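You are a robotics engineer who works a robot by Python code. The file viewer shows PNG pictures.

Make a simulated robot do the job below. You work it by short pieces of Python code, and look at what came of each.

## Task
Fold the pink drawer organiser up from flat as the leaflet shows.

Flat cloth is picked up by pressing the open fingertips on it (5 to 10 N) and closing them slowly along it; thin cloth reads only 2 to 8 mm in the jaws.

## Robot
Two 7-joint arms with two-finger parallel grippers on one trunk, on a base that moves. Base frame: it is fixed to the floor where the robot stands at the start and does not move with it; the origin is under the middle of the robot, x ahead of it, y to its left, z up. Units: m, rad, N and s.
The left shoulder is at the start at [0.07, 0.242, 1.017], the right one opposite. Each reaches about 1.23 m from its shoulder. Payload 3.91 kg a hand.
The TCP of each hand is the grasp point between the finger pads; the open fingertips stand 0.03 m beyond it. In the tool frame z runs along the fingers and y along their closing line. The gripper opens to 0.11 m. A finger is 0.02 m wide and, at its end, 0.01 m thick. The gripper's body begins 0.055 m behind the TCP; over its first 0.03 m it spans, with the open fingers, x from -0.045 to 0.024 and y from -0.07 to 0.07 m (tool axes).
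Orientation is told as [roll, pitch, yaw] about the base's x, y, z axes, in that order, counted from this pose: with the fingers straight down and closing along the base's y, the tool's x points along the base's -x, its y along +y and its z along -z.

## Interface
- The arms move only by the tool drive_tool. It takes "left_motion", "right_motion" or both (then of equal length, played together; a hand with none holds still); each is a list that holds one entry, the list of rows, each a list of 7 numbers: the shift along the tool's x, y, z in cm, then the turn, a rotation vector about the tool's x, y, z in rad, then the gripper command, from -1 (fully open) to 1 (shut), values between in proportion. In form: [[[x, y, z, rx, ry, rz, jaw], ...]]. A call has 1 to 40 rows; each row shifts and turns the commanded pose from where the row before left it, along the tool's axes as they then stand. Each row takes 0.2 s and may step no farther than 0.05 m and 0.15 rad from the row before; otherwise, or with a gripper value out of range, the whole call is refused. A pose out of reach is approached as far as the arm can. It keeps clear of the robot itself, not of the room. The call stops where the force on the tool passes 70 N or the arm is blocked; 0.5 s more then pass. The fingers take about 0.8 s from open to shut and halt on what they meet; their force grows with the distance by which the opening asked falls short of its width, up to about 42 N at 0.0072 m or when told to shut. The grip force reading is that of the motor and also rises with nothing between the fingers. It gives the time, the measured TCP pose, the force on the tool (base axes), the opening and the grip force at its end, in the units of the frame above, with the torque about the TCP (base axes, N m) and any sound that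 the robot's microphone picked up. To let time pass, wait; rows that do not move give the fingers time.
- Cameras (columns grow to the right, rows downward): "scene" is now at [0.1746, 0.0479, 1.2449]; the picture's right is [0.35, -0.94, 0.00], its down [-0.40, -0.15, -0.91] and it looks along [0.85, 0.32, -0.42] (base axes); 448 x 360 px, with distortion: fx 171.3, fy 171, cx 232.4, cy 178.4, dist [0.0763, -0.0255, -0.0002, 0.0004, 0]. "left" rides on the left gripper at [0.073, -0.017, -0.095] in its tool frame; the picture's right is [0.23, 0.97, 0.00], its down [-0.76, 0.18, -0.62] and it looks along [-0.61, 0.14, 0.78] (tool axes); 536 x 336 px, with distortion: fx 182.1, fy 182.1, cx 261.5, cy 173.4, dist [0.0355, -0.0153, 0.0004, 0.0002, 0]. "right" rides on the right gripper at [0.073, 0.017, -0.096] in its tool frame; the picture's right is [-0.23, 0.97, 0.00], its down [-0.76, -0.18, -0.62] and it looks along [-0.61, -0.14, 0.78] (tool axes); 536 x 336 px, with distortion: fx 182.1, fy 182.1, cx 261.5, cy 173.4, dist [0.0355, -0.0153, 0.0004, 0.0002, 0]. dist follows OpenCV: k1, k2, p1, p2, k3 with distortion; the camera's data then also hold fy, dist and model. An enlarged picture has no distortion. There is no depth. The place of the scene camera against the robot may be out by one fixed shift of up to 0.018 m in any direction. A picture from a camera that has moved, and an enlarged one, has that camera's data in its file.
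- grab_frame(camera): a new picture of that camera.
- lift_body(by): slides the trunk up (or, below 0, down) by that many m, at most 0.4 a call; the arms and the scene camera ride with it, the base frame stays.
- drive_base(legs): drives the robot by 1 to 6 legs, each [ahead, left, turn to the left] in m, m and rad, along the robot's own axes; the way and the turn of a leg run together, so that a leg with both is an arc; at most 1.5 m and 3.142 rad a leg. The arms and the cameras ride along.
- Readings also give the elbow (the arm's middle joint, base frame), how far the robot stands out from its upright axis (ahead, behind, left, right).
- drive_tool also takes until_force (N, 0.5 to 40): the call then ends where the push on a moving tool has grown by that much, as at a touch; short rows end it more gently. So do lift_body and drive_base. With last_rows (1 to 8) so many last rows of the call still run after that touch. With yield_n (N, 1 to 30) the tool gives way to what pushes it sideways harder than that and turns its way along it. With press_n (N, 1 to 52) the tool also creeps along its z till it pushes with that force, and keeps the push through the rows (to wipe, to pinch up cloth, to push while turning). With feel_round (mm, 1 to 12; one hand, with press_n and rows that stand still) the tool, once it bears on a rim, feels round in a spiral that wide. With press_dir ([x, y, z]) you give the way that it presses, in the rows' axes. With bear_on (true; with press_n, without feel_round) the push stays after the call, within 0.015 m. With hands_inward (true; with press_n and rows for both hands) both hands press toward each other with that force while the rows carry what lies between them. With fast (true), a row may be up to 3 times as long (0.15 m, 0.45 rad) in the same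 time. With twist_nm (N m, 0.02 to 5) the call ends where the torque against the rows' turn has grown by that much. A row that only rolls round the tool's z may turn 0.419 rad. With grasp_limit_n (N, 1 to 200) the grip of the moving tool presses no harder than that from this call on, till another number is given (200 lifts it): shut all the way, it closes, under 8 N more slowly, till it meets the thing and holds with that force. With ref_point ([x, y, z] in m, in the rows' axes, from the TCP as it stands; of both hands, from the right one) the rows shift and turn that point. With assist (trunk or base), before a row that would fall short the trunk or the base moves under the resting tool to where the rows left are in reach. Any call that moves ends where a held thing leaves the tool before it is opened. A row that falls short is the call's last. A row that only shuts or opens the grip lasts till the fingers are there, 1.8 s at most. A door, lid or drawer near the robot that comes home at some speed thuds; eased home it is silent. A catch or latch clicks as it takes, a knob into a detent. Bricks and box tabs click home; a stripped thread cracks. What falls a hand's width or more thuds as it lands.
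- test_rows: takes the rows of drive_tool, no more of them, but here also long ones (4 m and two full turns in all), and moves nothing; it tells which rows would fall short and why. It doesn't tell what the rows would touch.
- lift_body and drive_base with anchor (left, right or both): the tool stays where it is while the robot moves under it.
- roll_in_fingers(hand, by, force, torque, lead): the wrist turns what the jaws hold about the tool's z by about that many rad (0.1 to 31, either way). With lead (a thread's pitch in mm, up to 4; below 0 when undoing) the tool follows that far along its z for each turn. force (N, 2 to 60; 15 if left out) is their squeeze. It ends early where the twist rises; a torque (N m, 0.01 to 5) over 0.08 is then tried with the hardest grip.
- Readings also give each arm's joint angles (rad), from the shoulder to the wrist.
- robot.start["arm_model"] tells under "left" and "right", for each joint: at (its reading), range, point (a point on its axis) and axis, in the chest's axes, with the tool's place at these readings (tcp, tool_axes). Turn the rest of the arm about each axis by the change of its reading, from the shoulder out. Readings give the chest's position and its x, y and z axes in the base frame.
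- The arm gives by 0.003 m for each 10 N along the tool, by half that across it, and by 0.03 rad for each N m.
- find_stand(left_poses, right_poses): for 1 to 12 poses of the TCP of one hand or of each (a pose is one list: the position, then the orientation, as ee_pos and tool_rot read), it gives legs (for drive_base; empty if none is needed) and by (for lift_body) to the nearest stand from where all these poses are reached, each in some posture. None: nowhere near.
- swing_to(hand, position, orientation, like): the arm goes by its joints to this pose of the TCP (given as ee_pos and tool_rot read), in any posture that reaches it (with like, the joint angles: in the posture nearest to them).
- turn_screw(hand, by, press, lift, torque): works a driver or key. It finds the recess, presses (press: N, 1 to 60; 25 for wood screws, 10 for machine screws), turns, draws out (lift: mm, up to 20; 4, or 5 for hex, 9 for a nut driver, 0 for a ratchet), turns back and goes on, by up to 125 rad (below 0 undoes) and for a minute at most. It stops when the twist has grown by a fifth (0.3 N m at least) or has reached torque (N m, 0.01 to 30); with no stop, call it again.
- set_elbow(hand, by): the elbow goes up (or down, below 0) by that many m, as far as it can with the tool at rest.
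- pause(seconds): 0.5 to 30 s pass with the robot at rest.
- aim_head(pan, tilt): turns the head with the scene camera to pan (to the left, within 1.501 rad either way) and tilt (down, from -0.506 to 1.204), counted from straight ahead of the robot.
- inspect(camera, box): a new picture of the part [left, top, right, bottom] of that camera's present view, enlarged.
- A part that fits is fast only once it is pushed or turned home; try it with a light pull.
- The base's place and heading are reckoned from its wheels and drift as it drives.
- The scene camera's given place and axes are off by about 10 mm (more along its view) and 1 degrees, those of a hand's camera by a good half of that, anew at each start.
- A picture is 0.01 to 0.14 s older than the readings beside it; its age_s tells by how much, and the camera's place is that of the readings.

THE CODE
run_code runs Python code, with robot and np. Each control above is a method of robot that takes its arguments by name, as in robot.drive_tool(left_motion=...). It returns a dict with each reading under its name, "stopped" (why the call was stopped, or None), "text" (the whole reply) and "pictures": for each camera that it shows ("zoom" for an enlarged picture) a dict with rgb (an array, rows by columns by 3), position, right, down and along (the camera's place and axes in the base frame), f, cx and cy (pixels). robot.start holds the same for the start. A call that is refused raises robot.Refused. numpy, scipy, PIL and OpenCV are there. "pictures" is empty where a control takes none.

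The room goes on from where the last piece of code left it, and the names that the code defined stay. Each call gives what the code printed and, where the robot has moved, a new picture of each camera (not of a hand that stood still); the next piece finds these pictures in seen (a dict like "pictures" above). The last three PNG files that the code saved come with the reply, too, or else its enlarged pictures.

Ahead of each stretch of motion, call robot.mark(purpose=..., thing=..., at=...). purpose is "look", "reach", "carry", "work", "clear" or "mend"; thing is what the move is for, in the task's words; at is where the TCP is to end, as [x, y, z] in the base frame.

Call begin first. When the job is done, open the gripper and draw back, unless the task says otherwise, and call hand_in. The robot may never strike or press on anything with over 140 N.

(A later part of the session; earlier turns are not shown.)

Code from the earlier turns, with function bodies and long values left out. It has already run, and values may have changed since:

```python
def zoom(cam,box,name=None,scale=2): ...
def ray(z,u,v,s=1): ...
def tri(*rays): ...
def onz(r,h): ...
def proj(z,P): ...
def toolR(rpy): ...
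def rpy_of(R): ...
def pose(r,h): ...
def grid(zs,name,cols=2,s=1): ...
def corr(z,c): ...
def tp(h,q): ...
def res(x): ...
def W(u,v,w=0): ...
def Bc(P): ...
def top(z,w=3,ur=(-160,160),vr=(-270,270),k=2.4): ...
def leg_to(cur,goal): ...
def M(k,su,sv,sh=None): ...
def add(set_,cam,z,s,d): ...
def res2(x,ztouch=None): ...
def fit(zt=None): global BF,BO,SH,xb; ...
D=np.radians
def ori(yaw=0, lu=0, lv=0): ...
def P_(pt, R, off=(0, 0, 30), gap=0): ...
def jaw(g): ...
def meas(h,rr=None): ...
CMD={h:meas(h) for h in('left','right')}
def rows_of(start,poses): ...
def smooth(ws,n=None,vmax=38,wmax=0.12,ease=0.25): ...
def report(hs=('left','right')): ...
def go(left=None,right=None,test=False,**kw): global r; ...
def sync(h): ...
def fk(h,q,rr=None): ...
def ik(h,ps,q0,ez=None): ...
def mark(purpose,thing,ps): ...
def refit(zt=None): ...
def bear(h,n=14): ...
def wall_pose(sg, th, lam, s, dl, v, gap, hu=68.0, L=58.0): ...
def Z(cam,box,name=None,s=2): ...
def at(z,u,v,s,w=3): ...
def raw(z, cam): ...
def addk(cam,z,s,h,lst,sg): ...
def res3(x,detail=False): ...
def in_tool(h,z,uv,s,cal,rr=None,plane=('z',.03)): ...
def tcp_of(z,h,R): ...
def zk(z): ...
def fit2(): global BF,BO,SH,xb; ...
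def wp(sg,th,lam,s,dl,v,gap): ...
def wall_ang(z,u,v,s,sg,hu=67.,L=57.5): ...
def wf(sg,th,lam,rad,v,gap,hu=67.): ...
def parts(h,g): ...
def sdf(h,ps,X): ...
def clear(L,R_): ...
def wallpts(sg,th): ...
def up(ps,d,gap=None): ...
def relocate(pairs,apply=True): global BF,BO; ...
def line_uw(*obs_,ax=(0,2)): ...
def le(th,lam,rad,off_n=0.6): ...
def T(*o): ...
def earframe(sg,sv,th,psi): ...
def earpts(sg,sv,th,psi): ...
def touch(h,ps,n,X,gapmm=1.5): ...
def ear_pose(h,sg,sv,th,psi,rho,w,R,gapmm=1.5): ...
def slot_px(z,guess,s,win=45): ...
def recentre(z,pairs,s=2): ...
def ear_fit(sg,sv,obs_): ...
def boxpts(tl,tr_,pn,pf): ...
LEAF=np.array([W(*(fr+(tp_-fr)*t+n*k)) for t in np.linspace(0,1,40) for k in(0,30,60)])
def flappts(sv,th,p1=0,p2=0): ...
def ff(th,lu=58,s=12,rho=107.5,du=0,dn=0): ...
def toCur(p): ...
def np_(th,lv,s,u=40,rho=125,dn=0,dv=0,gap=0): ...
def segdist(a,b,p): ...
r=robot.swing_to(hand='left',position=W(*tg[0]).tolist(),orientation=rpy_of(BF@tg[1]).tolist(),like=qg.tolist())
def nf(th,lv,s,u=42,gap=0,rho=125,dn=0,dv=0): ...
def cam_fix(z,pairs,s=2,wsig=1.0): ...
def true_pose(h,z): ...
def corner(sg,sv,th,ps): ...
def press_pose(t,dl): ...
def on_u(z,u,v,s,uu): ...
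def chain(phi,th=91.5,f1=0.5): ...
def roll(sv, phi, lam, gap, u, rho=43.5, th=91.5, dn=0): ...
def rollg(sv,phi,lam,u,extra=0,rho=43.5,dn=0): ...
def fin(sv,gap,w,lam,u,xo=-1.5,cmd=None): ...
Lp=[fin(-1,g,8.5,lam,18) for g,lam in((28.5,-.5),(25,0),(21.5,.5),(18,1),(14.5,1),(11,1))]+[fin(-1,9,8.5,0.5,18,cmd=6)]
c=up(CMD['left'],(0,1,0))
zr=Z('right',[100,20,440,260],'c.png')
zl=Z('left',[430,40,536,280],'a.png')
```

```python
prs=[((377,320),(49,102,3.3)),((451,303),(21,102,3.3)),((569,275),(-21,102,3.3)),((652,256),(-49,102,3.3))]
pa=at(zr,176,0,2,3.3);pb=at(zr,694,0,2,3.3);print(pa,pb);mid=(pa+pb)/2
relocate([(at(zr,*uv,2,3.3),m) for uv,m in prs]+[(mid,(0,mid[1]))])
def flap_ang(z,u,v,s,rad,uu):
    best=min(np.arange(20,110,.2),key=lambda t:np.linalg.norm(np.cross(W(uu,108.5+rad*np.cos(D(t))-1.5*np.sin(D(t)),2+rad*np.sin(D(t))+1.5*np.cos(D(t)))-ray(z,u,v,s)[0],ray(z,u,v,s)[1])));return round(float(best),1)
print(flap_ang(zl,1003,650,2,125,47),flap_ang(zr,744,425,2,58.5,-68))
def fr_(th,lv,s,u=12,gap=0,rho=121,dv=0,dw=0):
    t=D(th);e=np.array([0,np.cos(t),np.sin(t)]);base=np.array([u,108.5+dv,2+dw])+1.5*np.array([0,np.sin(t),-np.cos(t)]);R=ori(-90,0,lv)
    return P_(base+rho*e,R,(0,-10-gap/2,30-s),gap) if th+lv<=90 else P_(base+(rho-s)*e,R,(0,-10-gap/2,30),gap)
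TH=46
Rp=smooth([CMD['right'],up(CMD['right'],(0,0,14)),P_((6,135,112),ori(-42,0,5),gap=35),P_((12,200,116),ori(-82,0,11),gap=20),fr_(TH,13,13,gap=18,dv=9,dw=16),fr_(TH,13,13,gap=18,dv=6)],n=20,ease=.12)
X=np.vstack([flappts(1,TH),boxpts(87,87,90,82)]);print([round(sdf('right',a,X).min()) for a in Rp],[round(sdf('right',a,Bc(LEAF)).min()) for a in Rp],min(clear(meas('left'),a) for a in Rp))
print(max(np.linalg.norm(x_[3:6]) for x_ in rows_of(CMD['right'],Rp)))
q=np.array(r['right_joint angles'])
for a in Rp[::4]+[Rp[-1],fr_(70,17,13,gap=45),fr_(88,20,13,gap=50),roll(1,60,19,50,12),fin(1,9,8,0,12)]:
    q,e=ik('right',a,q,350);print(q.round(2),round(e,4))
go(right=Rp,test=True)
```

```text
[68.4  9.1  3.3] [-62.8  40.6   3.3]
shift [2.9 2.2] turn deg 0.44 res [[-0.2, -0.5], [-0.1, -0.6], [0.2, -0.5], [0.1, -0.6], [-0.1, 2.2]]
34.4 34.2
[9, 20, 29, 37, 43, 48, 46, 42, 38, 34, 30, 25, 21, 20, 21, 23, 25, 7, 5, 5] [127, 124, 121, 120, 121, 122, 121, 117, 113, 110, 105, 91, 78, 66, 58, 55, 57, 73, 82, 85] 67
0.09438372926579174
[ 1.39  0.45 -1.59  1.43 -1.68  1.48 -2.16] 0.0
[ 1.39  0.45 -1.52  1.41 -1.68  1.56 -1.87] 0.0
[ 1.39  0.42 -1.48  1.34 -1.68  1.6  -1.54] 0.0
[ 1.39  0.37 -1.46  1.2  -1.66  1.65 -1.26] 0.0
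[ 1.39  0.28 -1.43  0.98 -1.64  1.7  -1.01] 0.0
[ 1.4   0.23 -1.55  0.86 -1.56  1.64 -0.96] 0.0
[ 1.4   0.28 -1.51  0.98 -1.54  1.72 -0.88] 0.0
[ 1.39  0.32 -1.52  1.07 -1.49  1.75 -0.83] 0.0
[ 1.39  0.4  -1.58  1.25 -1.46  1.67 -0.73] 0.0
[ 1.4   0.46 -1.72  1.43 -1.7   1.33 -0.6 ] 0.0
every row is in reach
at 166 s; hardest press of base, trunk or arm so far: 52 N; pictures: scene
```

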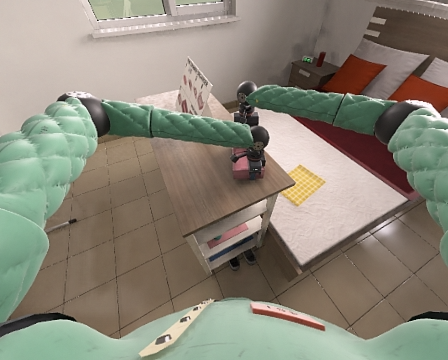

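```python
TH=34.3
Rp=smooth([CMD['right'],up(CMD['right'],(0,0,14)),P_((4,135,96),ori(-36,0,6),gap=35),P_((11,208,98),ori(-80,0,16),gap=16),fr_(TH,20,14,11,gap=14,dv=11,dw=14),fr_(TH,20,14,11,gap=14,dv=5)],n=17,ease=.12)
X=np.vstack([flappts(1,TH),boxpts(87,87,90,82)]);c1=[round(sdf('right',a,X).min()) for a in Rp];c2=[round(sdf('right',a,Bc(LEAF)).min()) for a in Rp];print(c1,c2)
q,e=ik('right',Rp[-3],np.array([1.4,.23,-1.55,.86,-1.56,1.64,-.96]),350);print(q,e)
tt=robot.test_rows(right_motion=[rows_of(CMD['right'],Rp)])['text'];print(tt)
if 'every row' in tt and min(c2)>35 and q[5]<1.9:
    mark("reach","far end wall",Rp[-1]);go(right=Rp)
    zr=Z('right',[0,0,400,240],'c.png');zl=Z('left',[430,40,536,280],'a.png')
```

```text
[12, 21, 28, 33, 37, 40, 42, 41, 36, 31, 25, 20, 21, 24, 11, 5, 4] [126, 123, 122, 122, 123, 120, 115, 111, 100, 83, 69, 61, 59, 66, 88, 104, 106]
[ 1.3988  0.1316 -1.5144  0.6551 -1.5504  1.7418 -1.1197] 3.2724957063685885e-05
every row is in reach
t 169.7 stopped None {"right joints allow a turn about the tool's z of": [4.014, -1.745], 'hardest press of base, trunk or arm so far': '52 N', 'stops so far': 2}
left tip [  14.8 -105.6    5.3] err [0.2 0.9 1.1] [ 0.1 -0.2 -0.2] gap 9.3 22.2 F [ 0.3 -0.5  0.6] T [ 0.04  0.06 -0.06] q [ 1.42  0.37 -1.8   1.85  1.33 -1.34 -0.03] elb [-470. -169.  355.]
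right tip [ 11.6 225.1  49. ] err [ 0.4 -0.3 -1. ] [ 0.  -0.3  0.1] gap 14.2 0.0 F [ 0.9 -0.3 -1. ] T [ 0.02  0.03 -0.03] q [ 1.36  0.14 -1.46  0.66 -1.6   1.75 -1.06] elb [ 215. -162.  334.]
at 170 s; hardest press of base, trunk or arm so far: 52 N; pictures: scene, right, c.png, a.png
```

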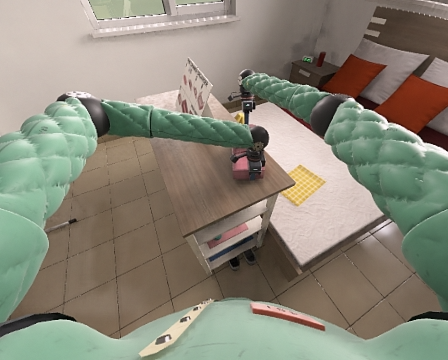

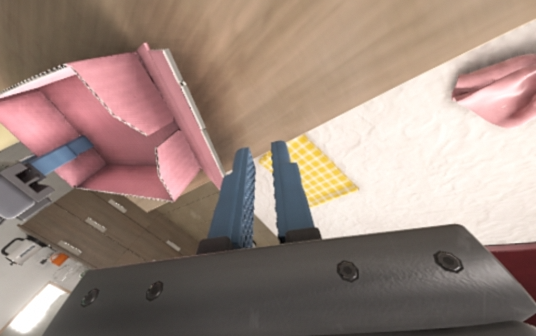

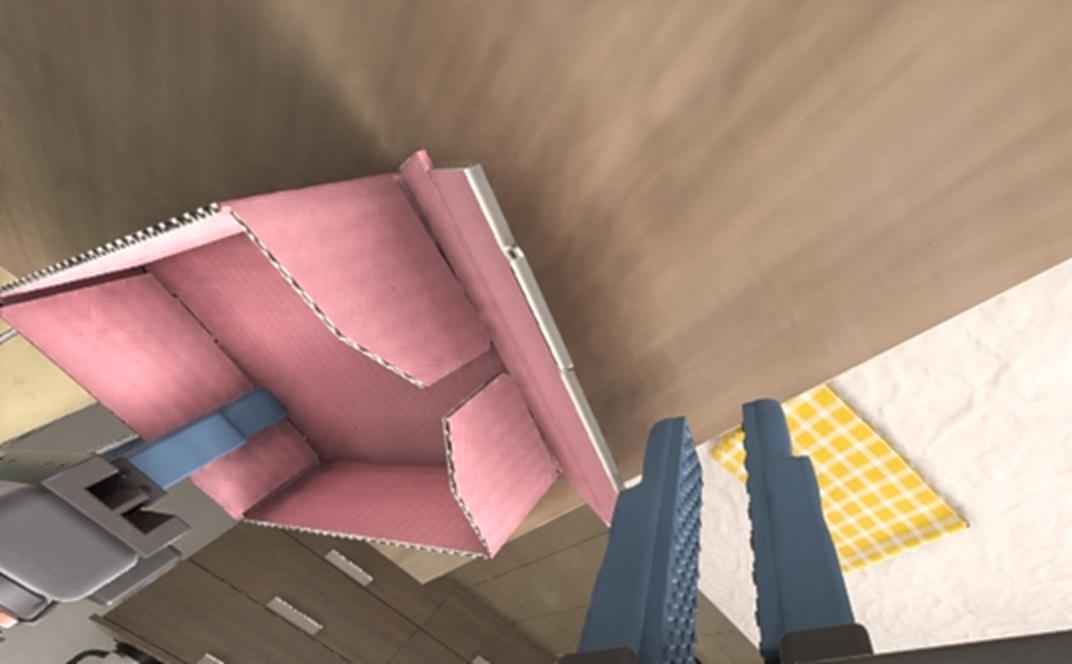

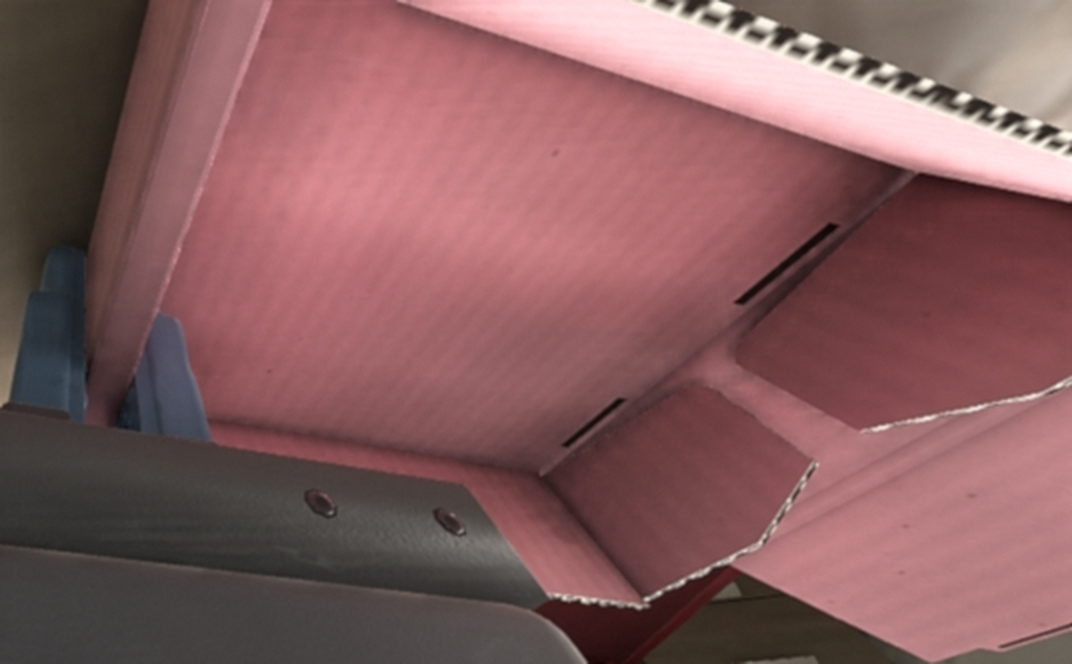

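```python
print(T((zr,491,555,2),(zl,646,606,2)),T((zr,426,385,2),(zl,862,431,2)),at(zr,399,174,2,3),on_u(zr,473,166,2,-60.7))
Rp=[fr_(TH,20,14,11,14,dv=2)]+[fr_(th,lv,s,11,g) for th,lv,s,g in((35.5,20,14,14),(40,20,14,14),(47,20,14,14),(55,20,14.5,17),(64,20,14.5,24),(73,20,14,32),(81,20,13.5,40),(87,20,13,46))]+[roll(1,ph,lam,50,11) for ph,lam in((4,20),(11,20),(19,20),(27,20),(35,20),(42,20))]
tt=robot.test_rows(right_motion=[rows_of(CMD['right'],Rp)])['text'];print(tt)
if 'every row' in tt:
    mark("work","fold up the far end wall and roll its inner wall over the ears",roll(1,180,0,9,11));go(right=Rp+[Rp[-1]]*2)
    zr=Z('right',[60,0,400,240],'c.png');zl=Z('left',[430,40,536,280],'a.png')
```

```text
(array([ 68.9, 104.8,  58.2]), np.float64(0.8)) (array([ -7.2, 111.9,  42.8]), np.float64(0.9)) [-67.1 106.7   3. ] [-60.7 210.8  77. ]
every row is in reach
t 173.3 stopped None {'left_mean force': [-0.96, -2.28, 1.65], 'right_mean force': [0.62, 2.45, 0.77], "right joints allow a turn about the tool's z of": [3.665, -2.094], 'hardest press of base, trunk or arm so far': '52 N', 'stops so far': 2}
left tip [  15.  -106.1    5.3] err [0.5 0.6 1.1] [-0.1  0.1  0.1] gap 9.3 21.9 F [-1.2 -1.4  1.8] T [0.03 0.   0.06] q [ 1.42  0.37 -1.8   1.85  1.33 -1.34 -0.03] elb [-470. -167.  357.]
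right tip [ 10.6 110.   85.7] err [-0.5  0.2 -1.9] [ 0.3 -0.2  0.2] gap 49.8 0.1 F [-0.1  2.4  0.4] T [ 0.06 -0.01  0.01] q [ 1.33  0.39 -1.43  1.24 -1.55  1.77 -0.73] elb [ 350. -197.  328.]
at 173 s; hardest press of base, trunk or arm so far: 52 N; pictures: scene, right, c.png, a.png
```

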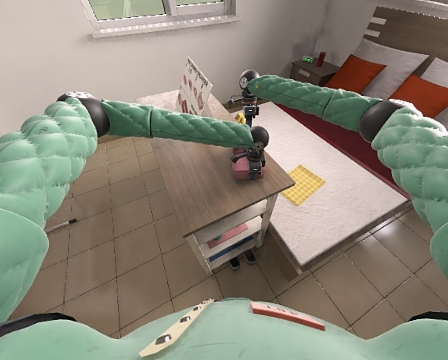

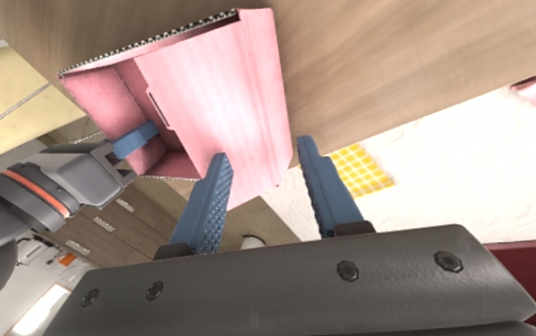

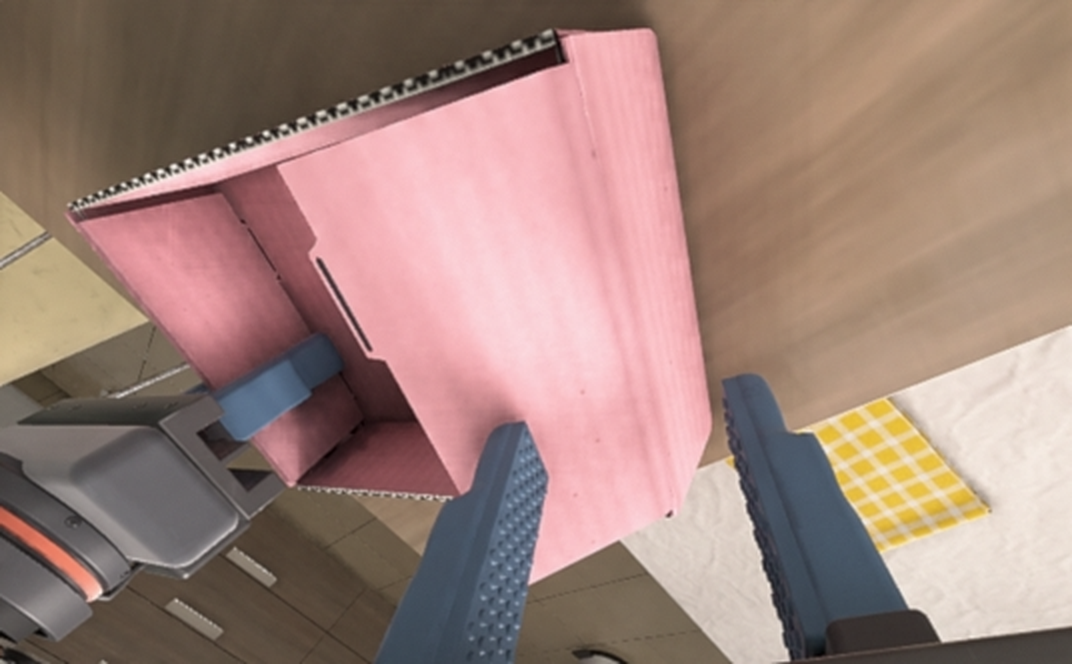

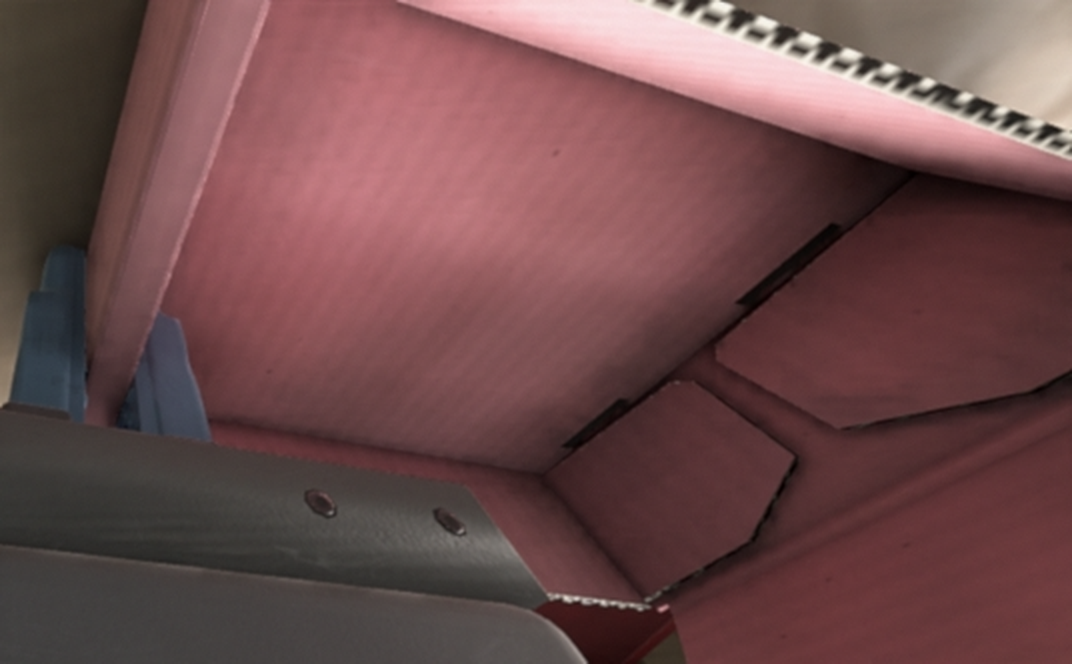

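```python
print('edge',on_u(zr,277,164,2,-60.7),'base',at(zr,655,34,2,2),at(zr,712,420,2,2));tr_=true_pose('right',zr);print(tr_[0]-CMD['right'][0],tr_[0]+tr_[1]@[0,-35,30])
CMD['right']=up(CMD['right'],(0,0,-0.8))
Rp=[roll(1,ph,lam,50,11) for ph,lam in((48,20),(57,20),(67,19),(77,19),(87,18))]+[rollg(1,ph,lam,11,ex_) for ph,lam,ex_ in((97,17,3),(107,15,1.5),(116,13,1),(125,11,.5),(134,9,.5))]+[fin(1,34,w,lam,11,xo=-2) for w,lam in((31,6),(24,3),(17,1),(11.5,-.5),(9,-1))]
cl=[clear(meas('left'),a) for a in Rp];print(cl)
if min(cl)>15:
    go(right=Rp+[Rp[-1]]*2)
    zr=Z('right',[120,0,400,220],'c.png');zl=Z('left',[430,40,536,280],'a.png')
```

```text
edge [-60.7 140.6 167.4] base [-68.9 109.6   2. ] [ 63.  109.6   2. ]
[-0.1812  2.4814 -0.5598] [10.9973 79.3173 98.9052]
[116, 112, 109, 106, 104, 99, 95, 91, 89, 87, 82, 76, 72, 69, 68]
t 177.0 stopped None {'left_mean force': [0.16, 0.57, 1.45], 'right_mean force': [0.22, -0.82, 2.93], "right joints allow a turn about the tool's z of": [4.014, -2.443], 'hardest press of base, trunk or arm so far': '52 N', 'stops so far': 2}
left tip [  15.4 -106.1    5.9] err [0.9 0.6 1.7] [-0.1  0.1 -0.1] gap 9.3 21.9 F [-0.8  1.   2.9] T [0.   0.23 0.03] q [ 1.42  0.37 -1.8   1.85  1.33 -1.33 -0.03] elb [-470. -167.  357.]
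right tip [ 9.9 94.5  7.3] err [-1.2  0.9 -1.4] [ 0.  -0.3  0.1] gap 35.3 1.1 F [-0.5 -1.7  0.6] T [-0.09  0.01 -0.02] q [ 1.26  0.49 -1.5   1.5  -1.87  1.47 -0.59] elb [ 402. -225.  294.]
at 177 s; hardest press of base, trunk or arm so far: 52 N; pictures: scene, right, c.png, a.png
```

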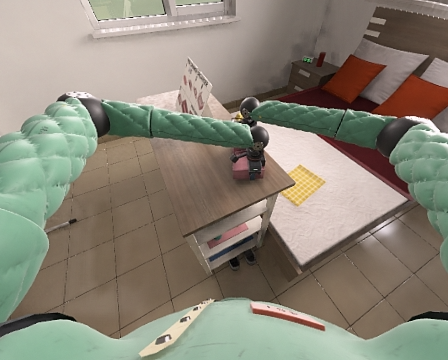

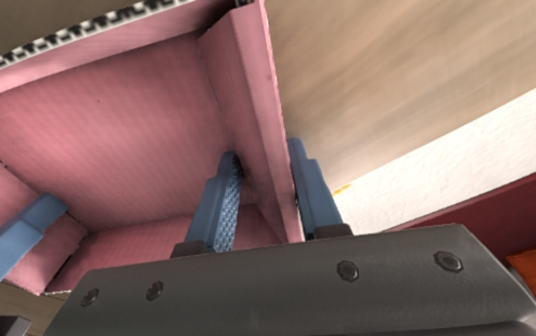

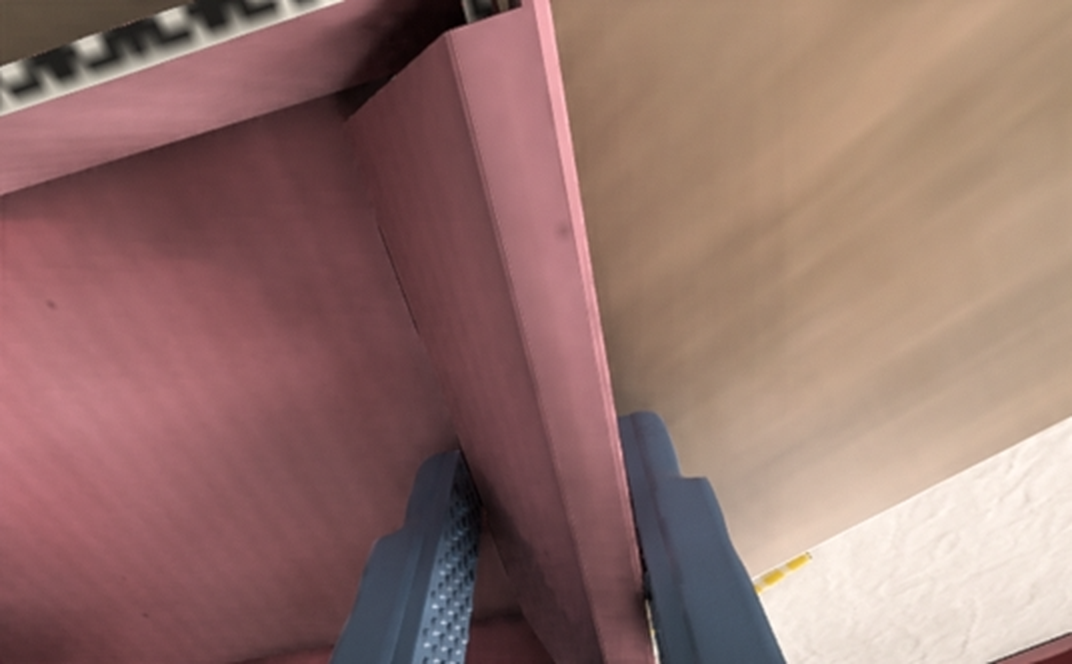

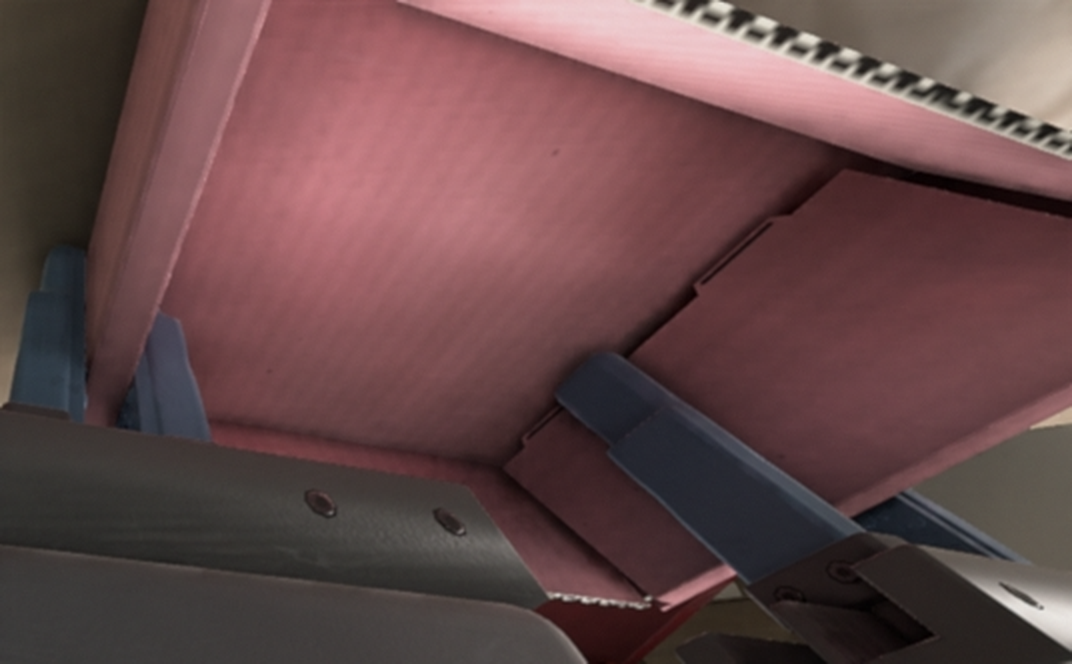

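```python
Rp=[fin(1,g,w,lam,11,xo=xo) for g,lam,w,xo in((30.5,-.5,9,-1.2),(27,0,9,-.8),(23.5,0,9.2,-.6),(20,.5,9.4,-.6),(16.5,1,9.6,-.6),(13,1,9.8,-.6))]+[fin(1,9.5,10,0.5,11,xo=-.6,cmd=6.2)]
mark("work","press the far inner wall out against the ears",Rp[-1]);go(right=Rp+[Rp[-1]]*3)
zr=Z('right',[120,0,400,220],'c.png');zl=Z('left',[430,40,536,280],'a.png')
```

```text
t 179.0 stopped None {'left_mean force': [1.11, 2.43, 1.61], 'right_mean force': [-1.07, -2.68, -1.71], "right joints allow a turn about the tool's z of": [4.014, -2.269], 'hardest press of base, trunk or arm so far': '52 N', 'stops so far': 2}
left tip [  15.  -106.2    6. ] err [0.6 0.3 1.8] [ 0.1  0.2 -0.3] gap 9.3 21.9 F [0.7 2.1 1.2] T [ 0.02 -0.02 -0.1 ] q [ 1.42  0.37 -1.8   1.85  1.33 -1.34 -0.03] elb [-469. -167.  357.]
right tip [ 12.1 104.3   9.1] err [ 1.1 -0.2 -1. ] [ 0.3 -0.1 -0.2] gap 8.9 19.2 F [ 0.2 -2.4 -1.8] T [ 0.27  0.   -0.07] q [ 1.26  0.48 -1.49  1.45 -1.84  1.47 -0.61] elb [ 394. -221.  295.]
at 179 s; hardest press of base, trunk or arm so far: 52 N; pictures: scene, right, c.png, a.png
```

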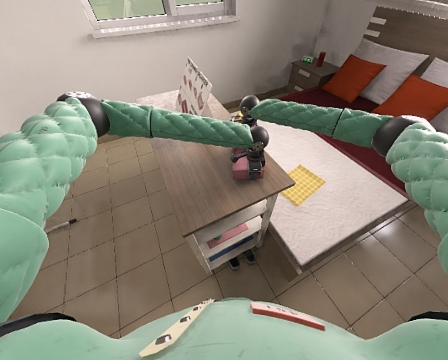

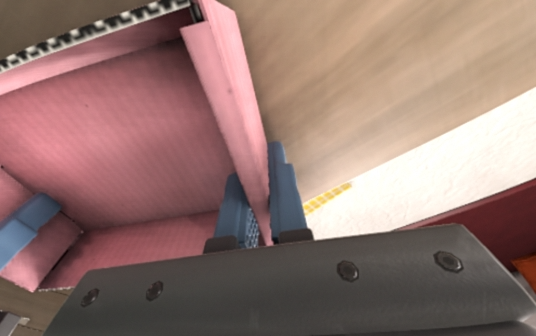

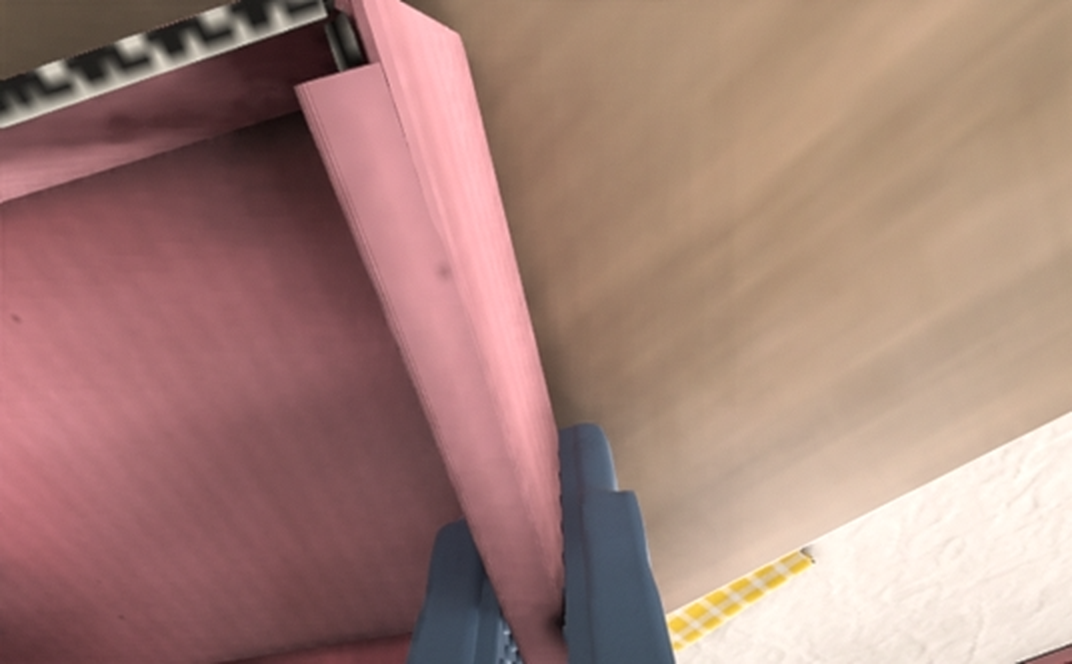

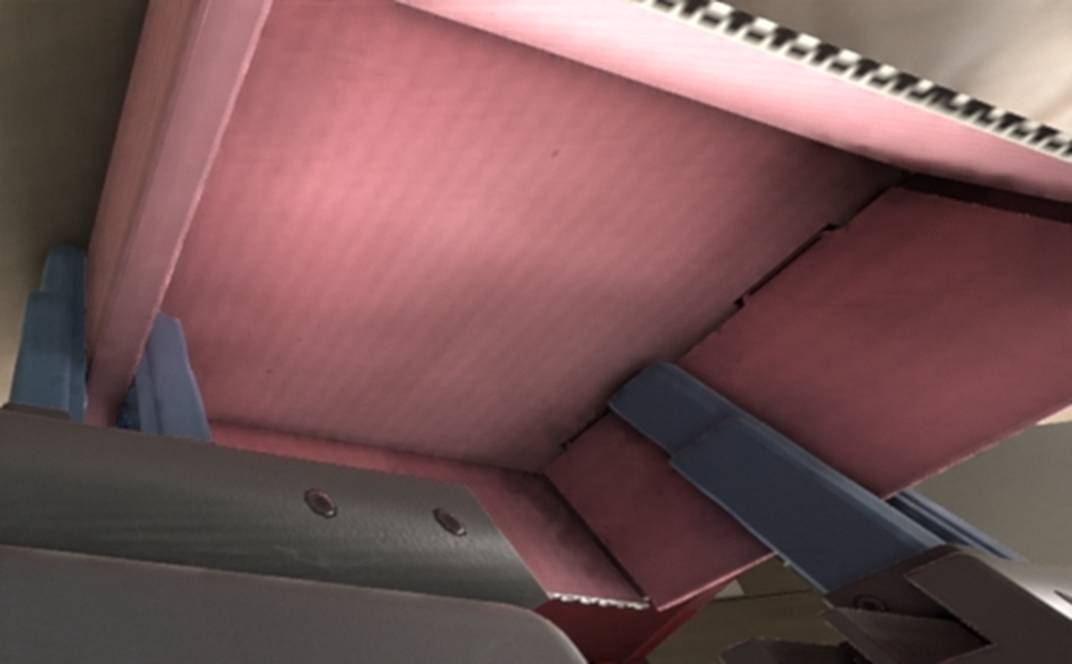

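```python
print(CMD)
z=Z('scene',[205,115,300,215],'a.png',3)
z2=Z('left',[430,40,536,280],'b.png',2)
z3=Z('right',[120,0,400,220],'c.png',2)
```

```text
{'left': (array([  14.5044, -106.7129,   34.1841]), array([[-1.   ,  0.003,  0.001],
       [ 0.003,  1.   ,  0.004],
       [-0.001,  0.004, -1.   ]]), 6), 'right': (array([ 11.    , 104.612 ,  40.0403]), array([[-1.    , -0.    ,  0.    ],
       [-0.    ,  1.    , -0.0087],
       [ 0.    , -0.0087, -1.    ]]), 6.2)}
at 179 s; hardest press of base, trunk or arm so far: 52 N; pictures: a.png, b.png, c.png
```

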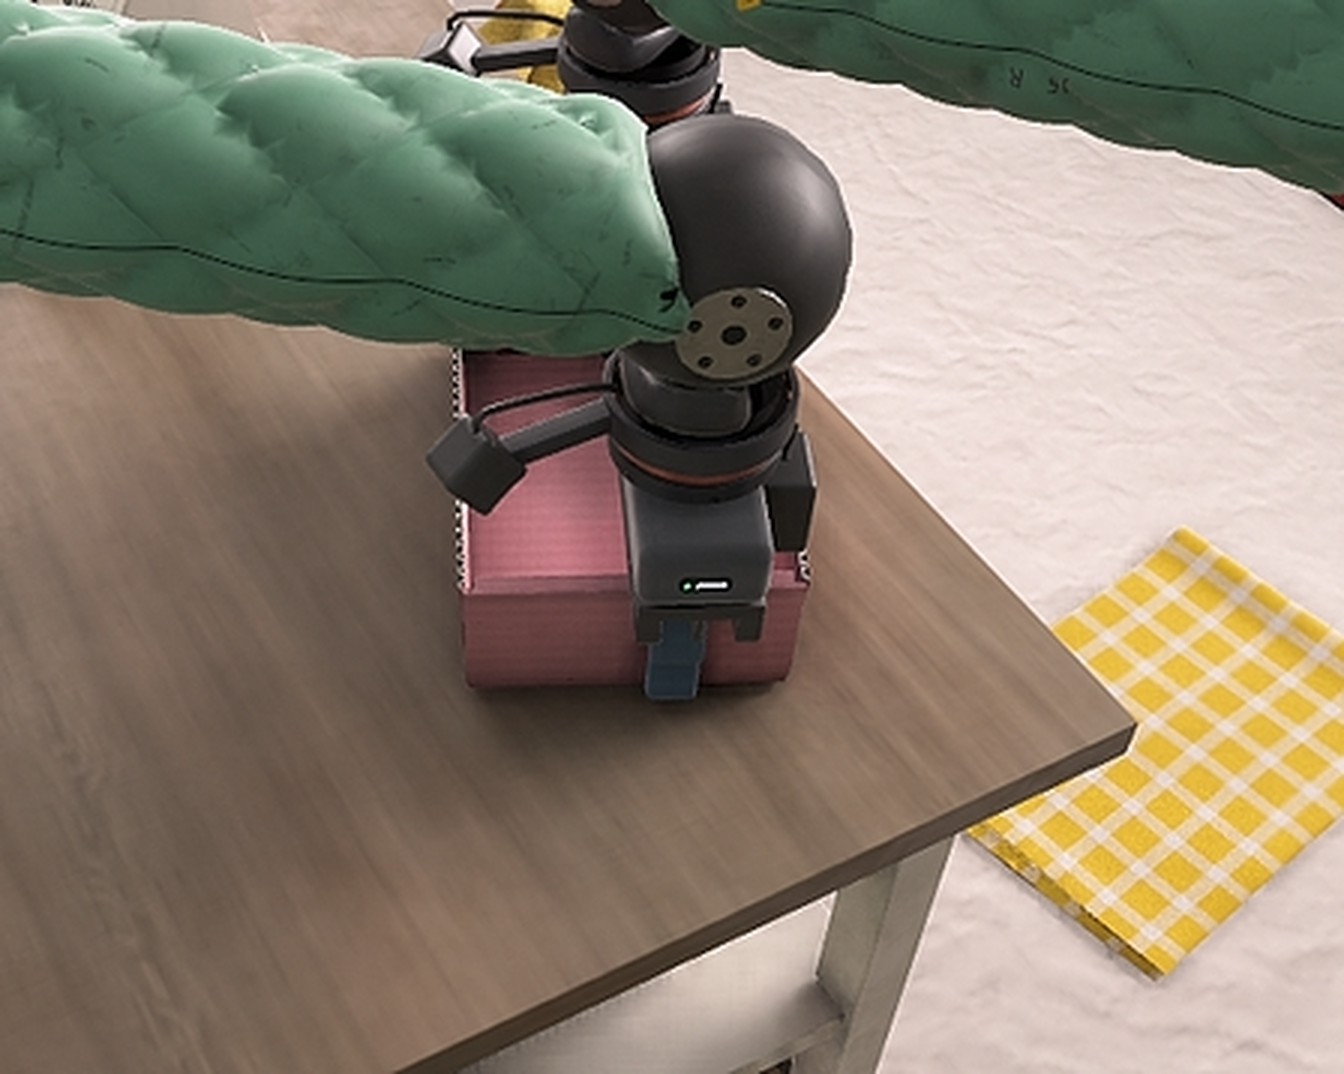

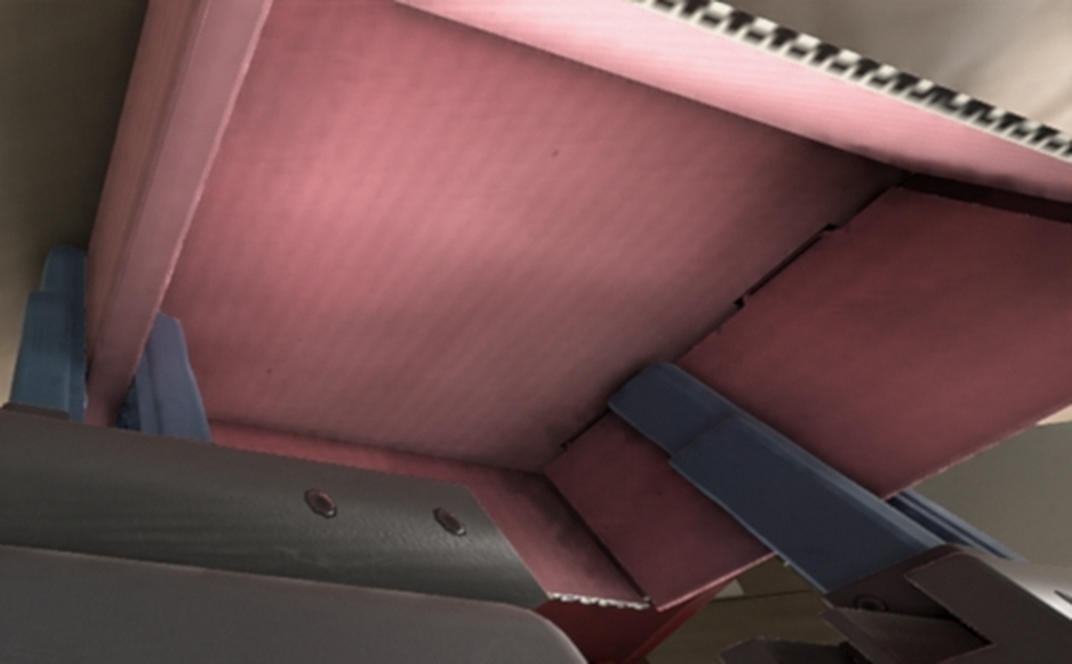

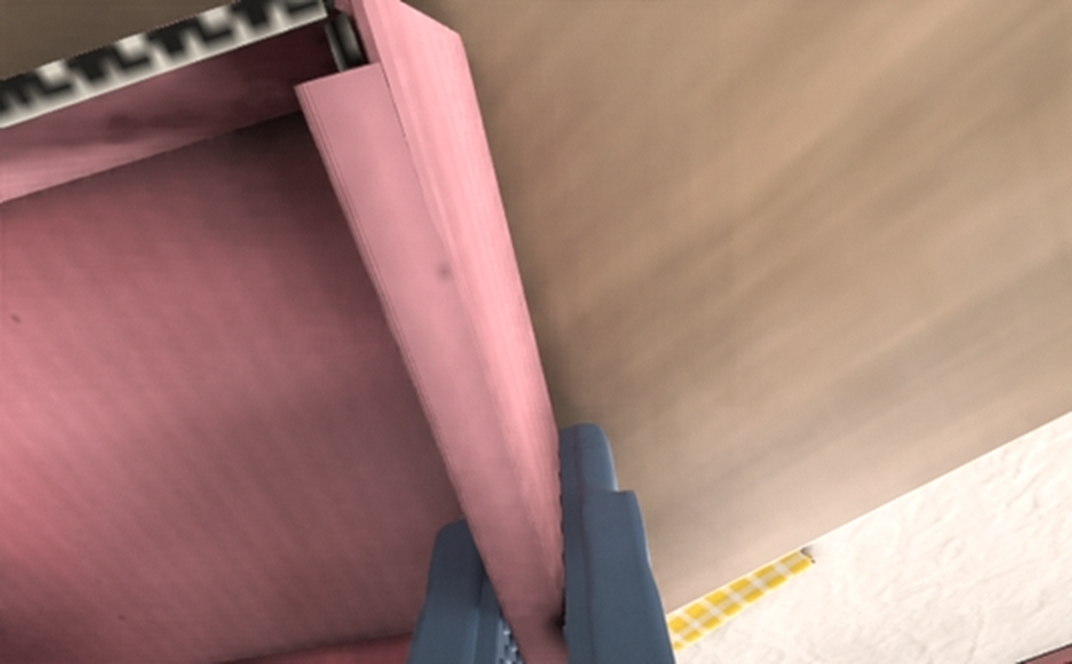

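```python
c=CMD['right']
rows=[c,c]+[up(c,(0,0,-d)) for d in np.arange(2,19,2)]
mark("work","far inner wall of the pink drawer organiser, tabs into slots",up(c,(0,0,-6)))
go(right=rows,grasp_limit_n=10,until_force=30)
print(r['text'][:1500])
sync('left');sync('right')
z2=Z('left',[430,40,536,280],'b.png',2)
z3=Z('right',[120,0,400,220],'c.png',2)
```

```text
t 181.4 stopped None {"right joints allow a turn about the tool's z of": [4.014, -2.269], 'heard': 'click, click', 'hardest press of base, trunk or arm so far': '52 N', 'stops so far': 2}
left tip [  14.9 -106.1    6. ] err [0.4 0.5 1.8] [ 0.   0.2 -0.3] gap 9.3 22.0 F [1.4 5.5 0.3] T [-0.13 -0.14 -0.1 ] q [ 1.41  0.37 -1.8   1.84  1.33 -1.33 -0.04] elb [-469. -167.  358.]
right tip [ 10.1 104.5   5.9] err [-0.9 -0.  13.8] [ 0.3 -0.1 -0.2] gap 9.5 20.8 F [ 1.6 -7.1 29.6] T [-0.14 -0.01 -0.12] q [ 1.25  0.47 -1.49  1.44 -1.84  1.47 -0.62] elb [ 393. -224.  293.]
time_s: 181.4
left_ee_pos: [0.8402, 0.346, 0.7841]
left_tool_rot: [0.004, 0.002, -0.166]
left_contact_force: [2.2, 5.2, 0.3]
left_torque: [-0.15, -0.12, -0.1]
left_finger_gap: 0.0093
left_finger_force: 22.0
left_joint angles: [1.414, 0.372, -1.803, 1.841, 1.333, -1.332, -0.04]
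left_elbow: [0.3532, 0.3616, 1.1065]
right_ee_pos: [0.8684, 0.555, 0.784]
right_tool_rot: [-0.003, -0.001, -0.161]
right_contact_force: [0.5, -7.3, 29.6]
right_torque: [-0.14, 0.01, -0.12]
right_finger_gap: 0.0095
right_finger_force: 20.8
right_joint angles: [1.255, 0.473, -1.492, 1.438, -1.845, 1.466, -0.62]
right_elbow: [1.1948, 0.1706, 1.041]
right joints allow a turn about the tool's z of: [4.014, -2.269]
trunk travel left (down, up): [-0.638, 0.302]
robot x, y, heading: [0.649, -0.2811, 1.39]
stands out: [0.922, 0.27, 0.483, 0.543]
chest position: [0.6515, -0.2717, 1.1931]
chest axes: [[0.178, 0.984, -0.0084], [-0.984, 0.178, 0.0007], [0.0022, 0.0081, 1.0]]
head pan, tilt: [-0.002, 0.901]
heard: click, click
hardest press of base, trunk or arm so far: 52 N
stops so far: 2
at 181 s; hardest press of base, trunk or arm so far: 52 N; pictures: scene, right, b.png, c.png
```

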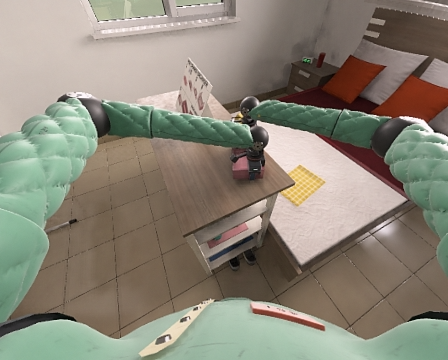

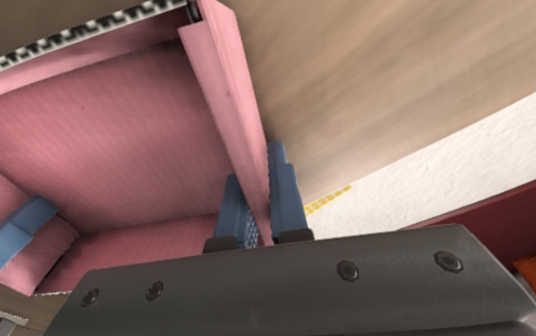

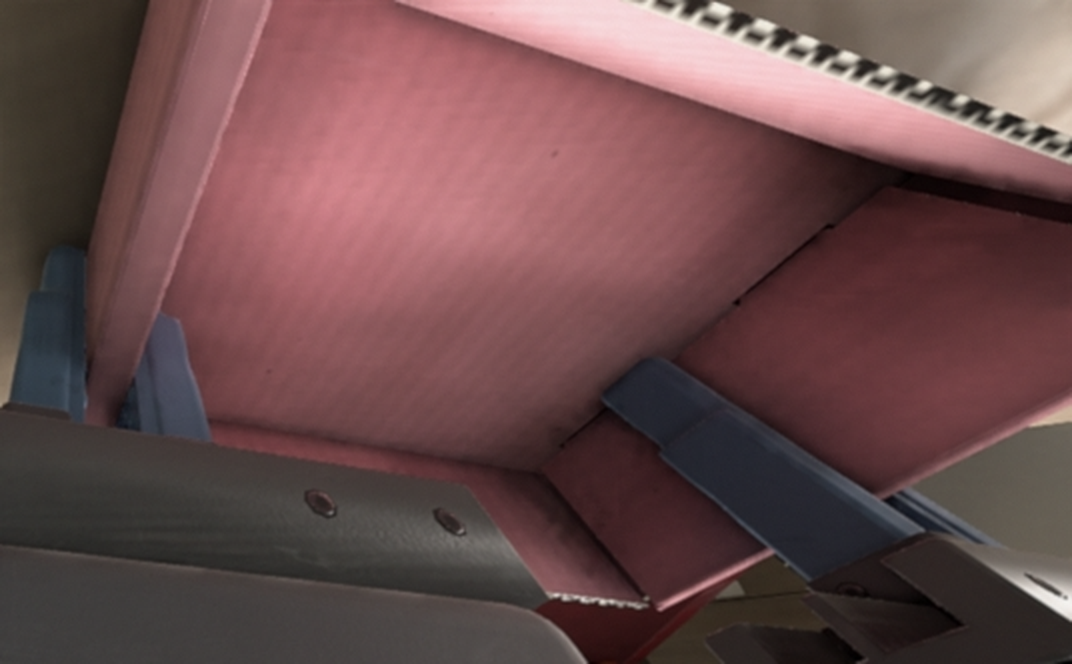

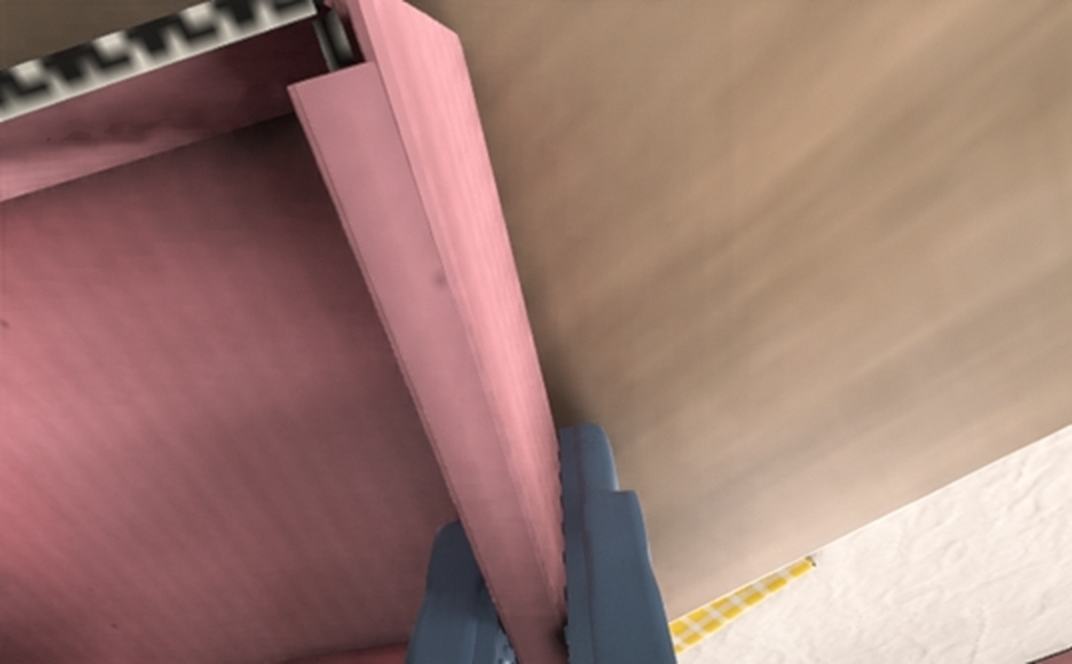

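```python
CMD['right']=rows[-1]
cl=CMD['left']; cr=CMD['right']
L=[up(cl,(0,0,0),40)]*4
Rr=[up(cr,(0,0,d),40) for d in (6,11,14,14)]
eL=up(cl,(0,0,125),40); eR=up(cr,(0,0,139),40)
L+=smooth([L[-1],eL],n=7); Rr+=smooth([Rr[-1],eR],n=7)
print(len(L),len(Rr),[np.round(p[0][2]) for p in L],[np.round(p[0][2]) for p in Rr])
print(clear(eL,eR), sdf('right',eR,Bc(LEAF)).min())
go(left=L,right=Rr,test=True)
```

```text
11 11 [np.float64(36.0), np.float64(36.0), np.float64(36.0), np.float64(36.0), np.float64(43.0), np.float64(63.0), np.float64(87.0), np.float64(110.0), np.float64(134.0), np.float64(154.0), np.float64(161.0)] [np.float64(28.0), np.float64(33.0), np.float64(36.0), np.float64(36.0), np.float64(43.0), np.float64(63.0), np.float64(87.0), np.float64(110.0), np.float64(134.0), np.float64(154.0), np.float64(161.0)]
82 102.90783493282555
every row is in reach
at 181 s; hardest press of base, trunk or arm so far: 52 N; pictures: scene
```

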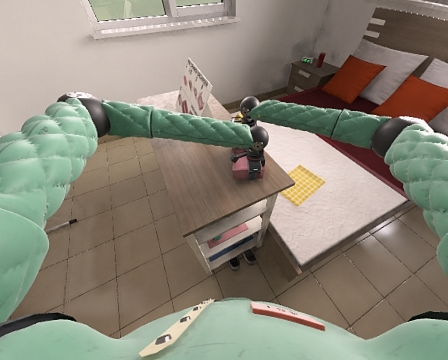

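```python
mark("clear","pink drawer organiser",eR)
go(left=L,right=Rr)
z=Z('scene',[205,115,300,215],'a.png',3)
z2=Z('left',[180,0,480,230],'b.png',2.5)
z3=Z('right',[60,0,360,230],'c.png',2.5)
```

```text
t 184.6 stopped None {"left joints allow a turn about the tool's z of": [2.967, -2.967], "right joints allow a turn about the tool's z of": [3.665, -2.269], 'hardest press of base, trunk or arm so far': '52 N', 'stops so far': 2}
left tip [  14.7 -105.3  129.6] err [-0.2  0.8 -1.4] [0.  0.  0.1] gap 40.4 0.2 F [-0.2 -1.1 -0.6] T [-0.   -0.05 -0.01] q [ 1.54  0.4  -1.71  1.92  1.48 -1.44 -0.02] elb [-483. -164.  426.]
right tip [  9.9 103.9 131.1] err [-1.1 -0.6  0. ] [ 0.2  0.1 -0.2] gap 40.2 0.2 F [ 0.  -0.8 -0.2] T [ 0.02 -0.01 -0.01] q [ 1.37  0.5  -1.43  1.52 -1.75  1.6  -0.58] elb [ 404. -214.  349.]
Traceback (most recent call last):
  File "code99", line 4, in <module>
    z2=Z('left',[180,0,480,230],'b.png',2.5)
  File "code23", line 2, in Z
    def Z(cam,box,name=None,s=2): return corr(zoom(cam,box,name,s),CAL[cam])
                                              ~~~~^^^^^^^^^^^^^^^^
  File "code2", line 8, in zoom
    im=Image.fromarray(z['rgb']); im=im.resize((im.width*scale,im.height*scale),Image.LANCZOS); im.save(name)
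                                     ~~~~~~~~~^^^^^^^^^^^^^^^^^^^^^^^^^^^^^^^^^^^^^^^^^^^^^^^^
TypeError: 'float' object cannot be interpreted as an integer
at 185 s; hardest press of base, trunk or arm so far: 52 N; pictures: scene, right, left, a.png
```

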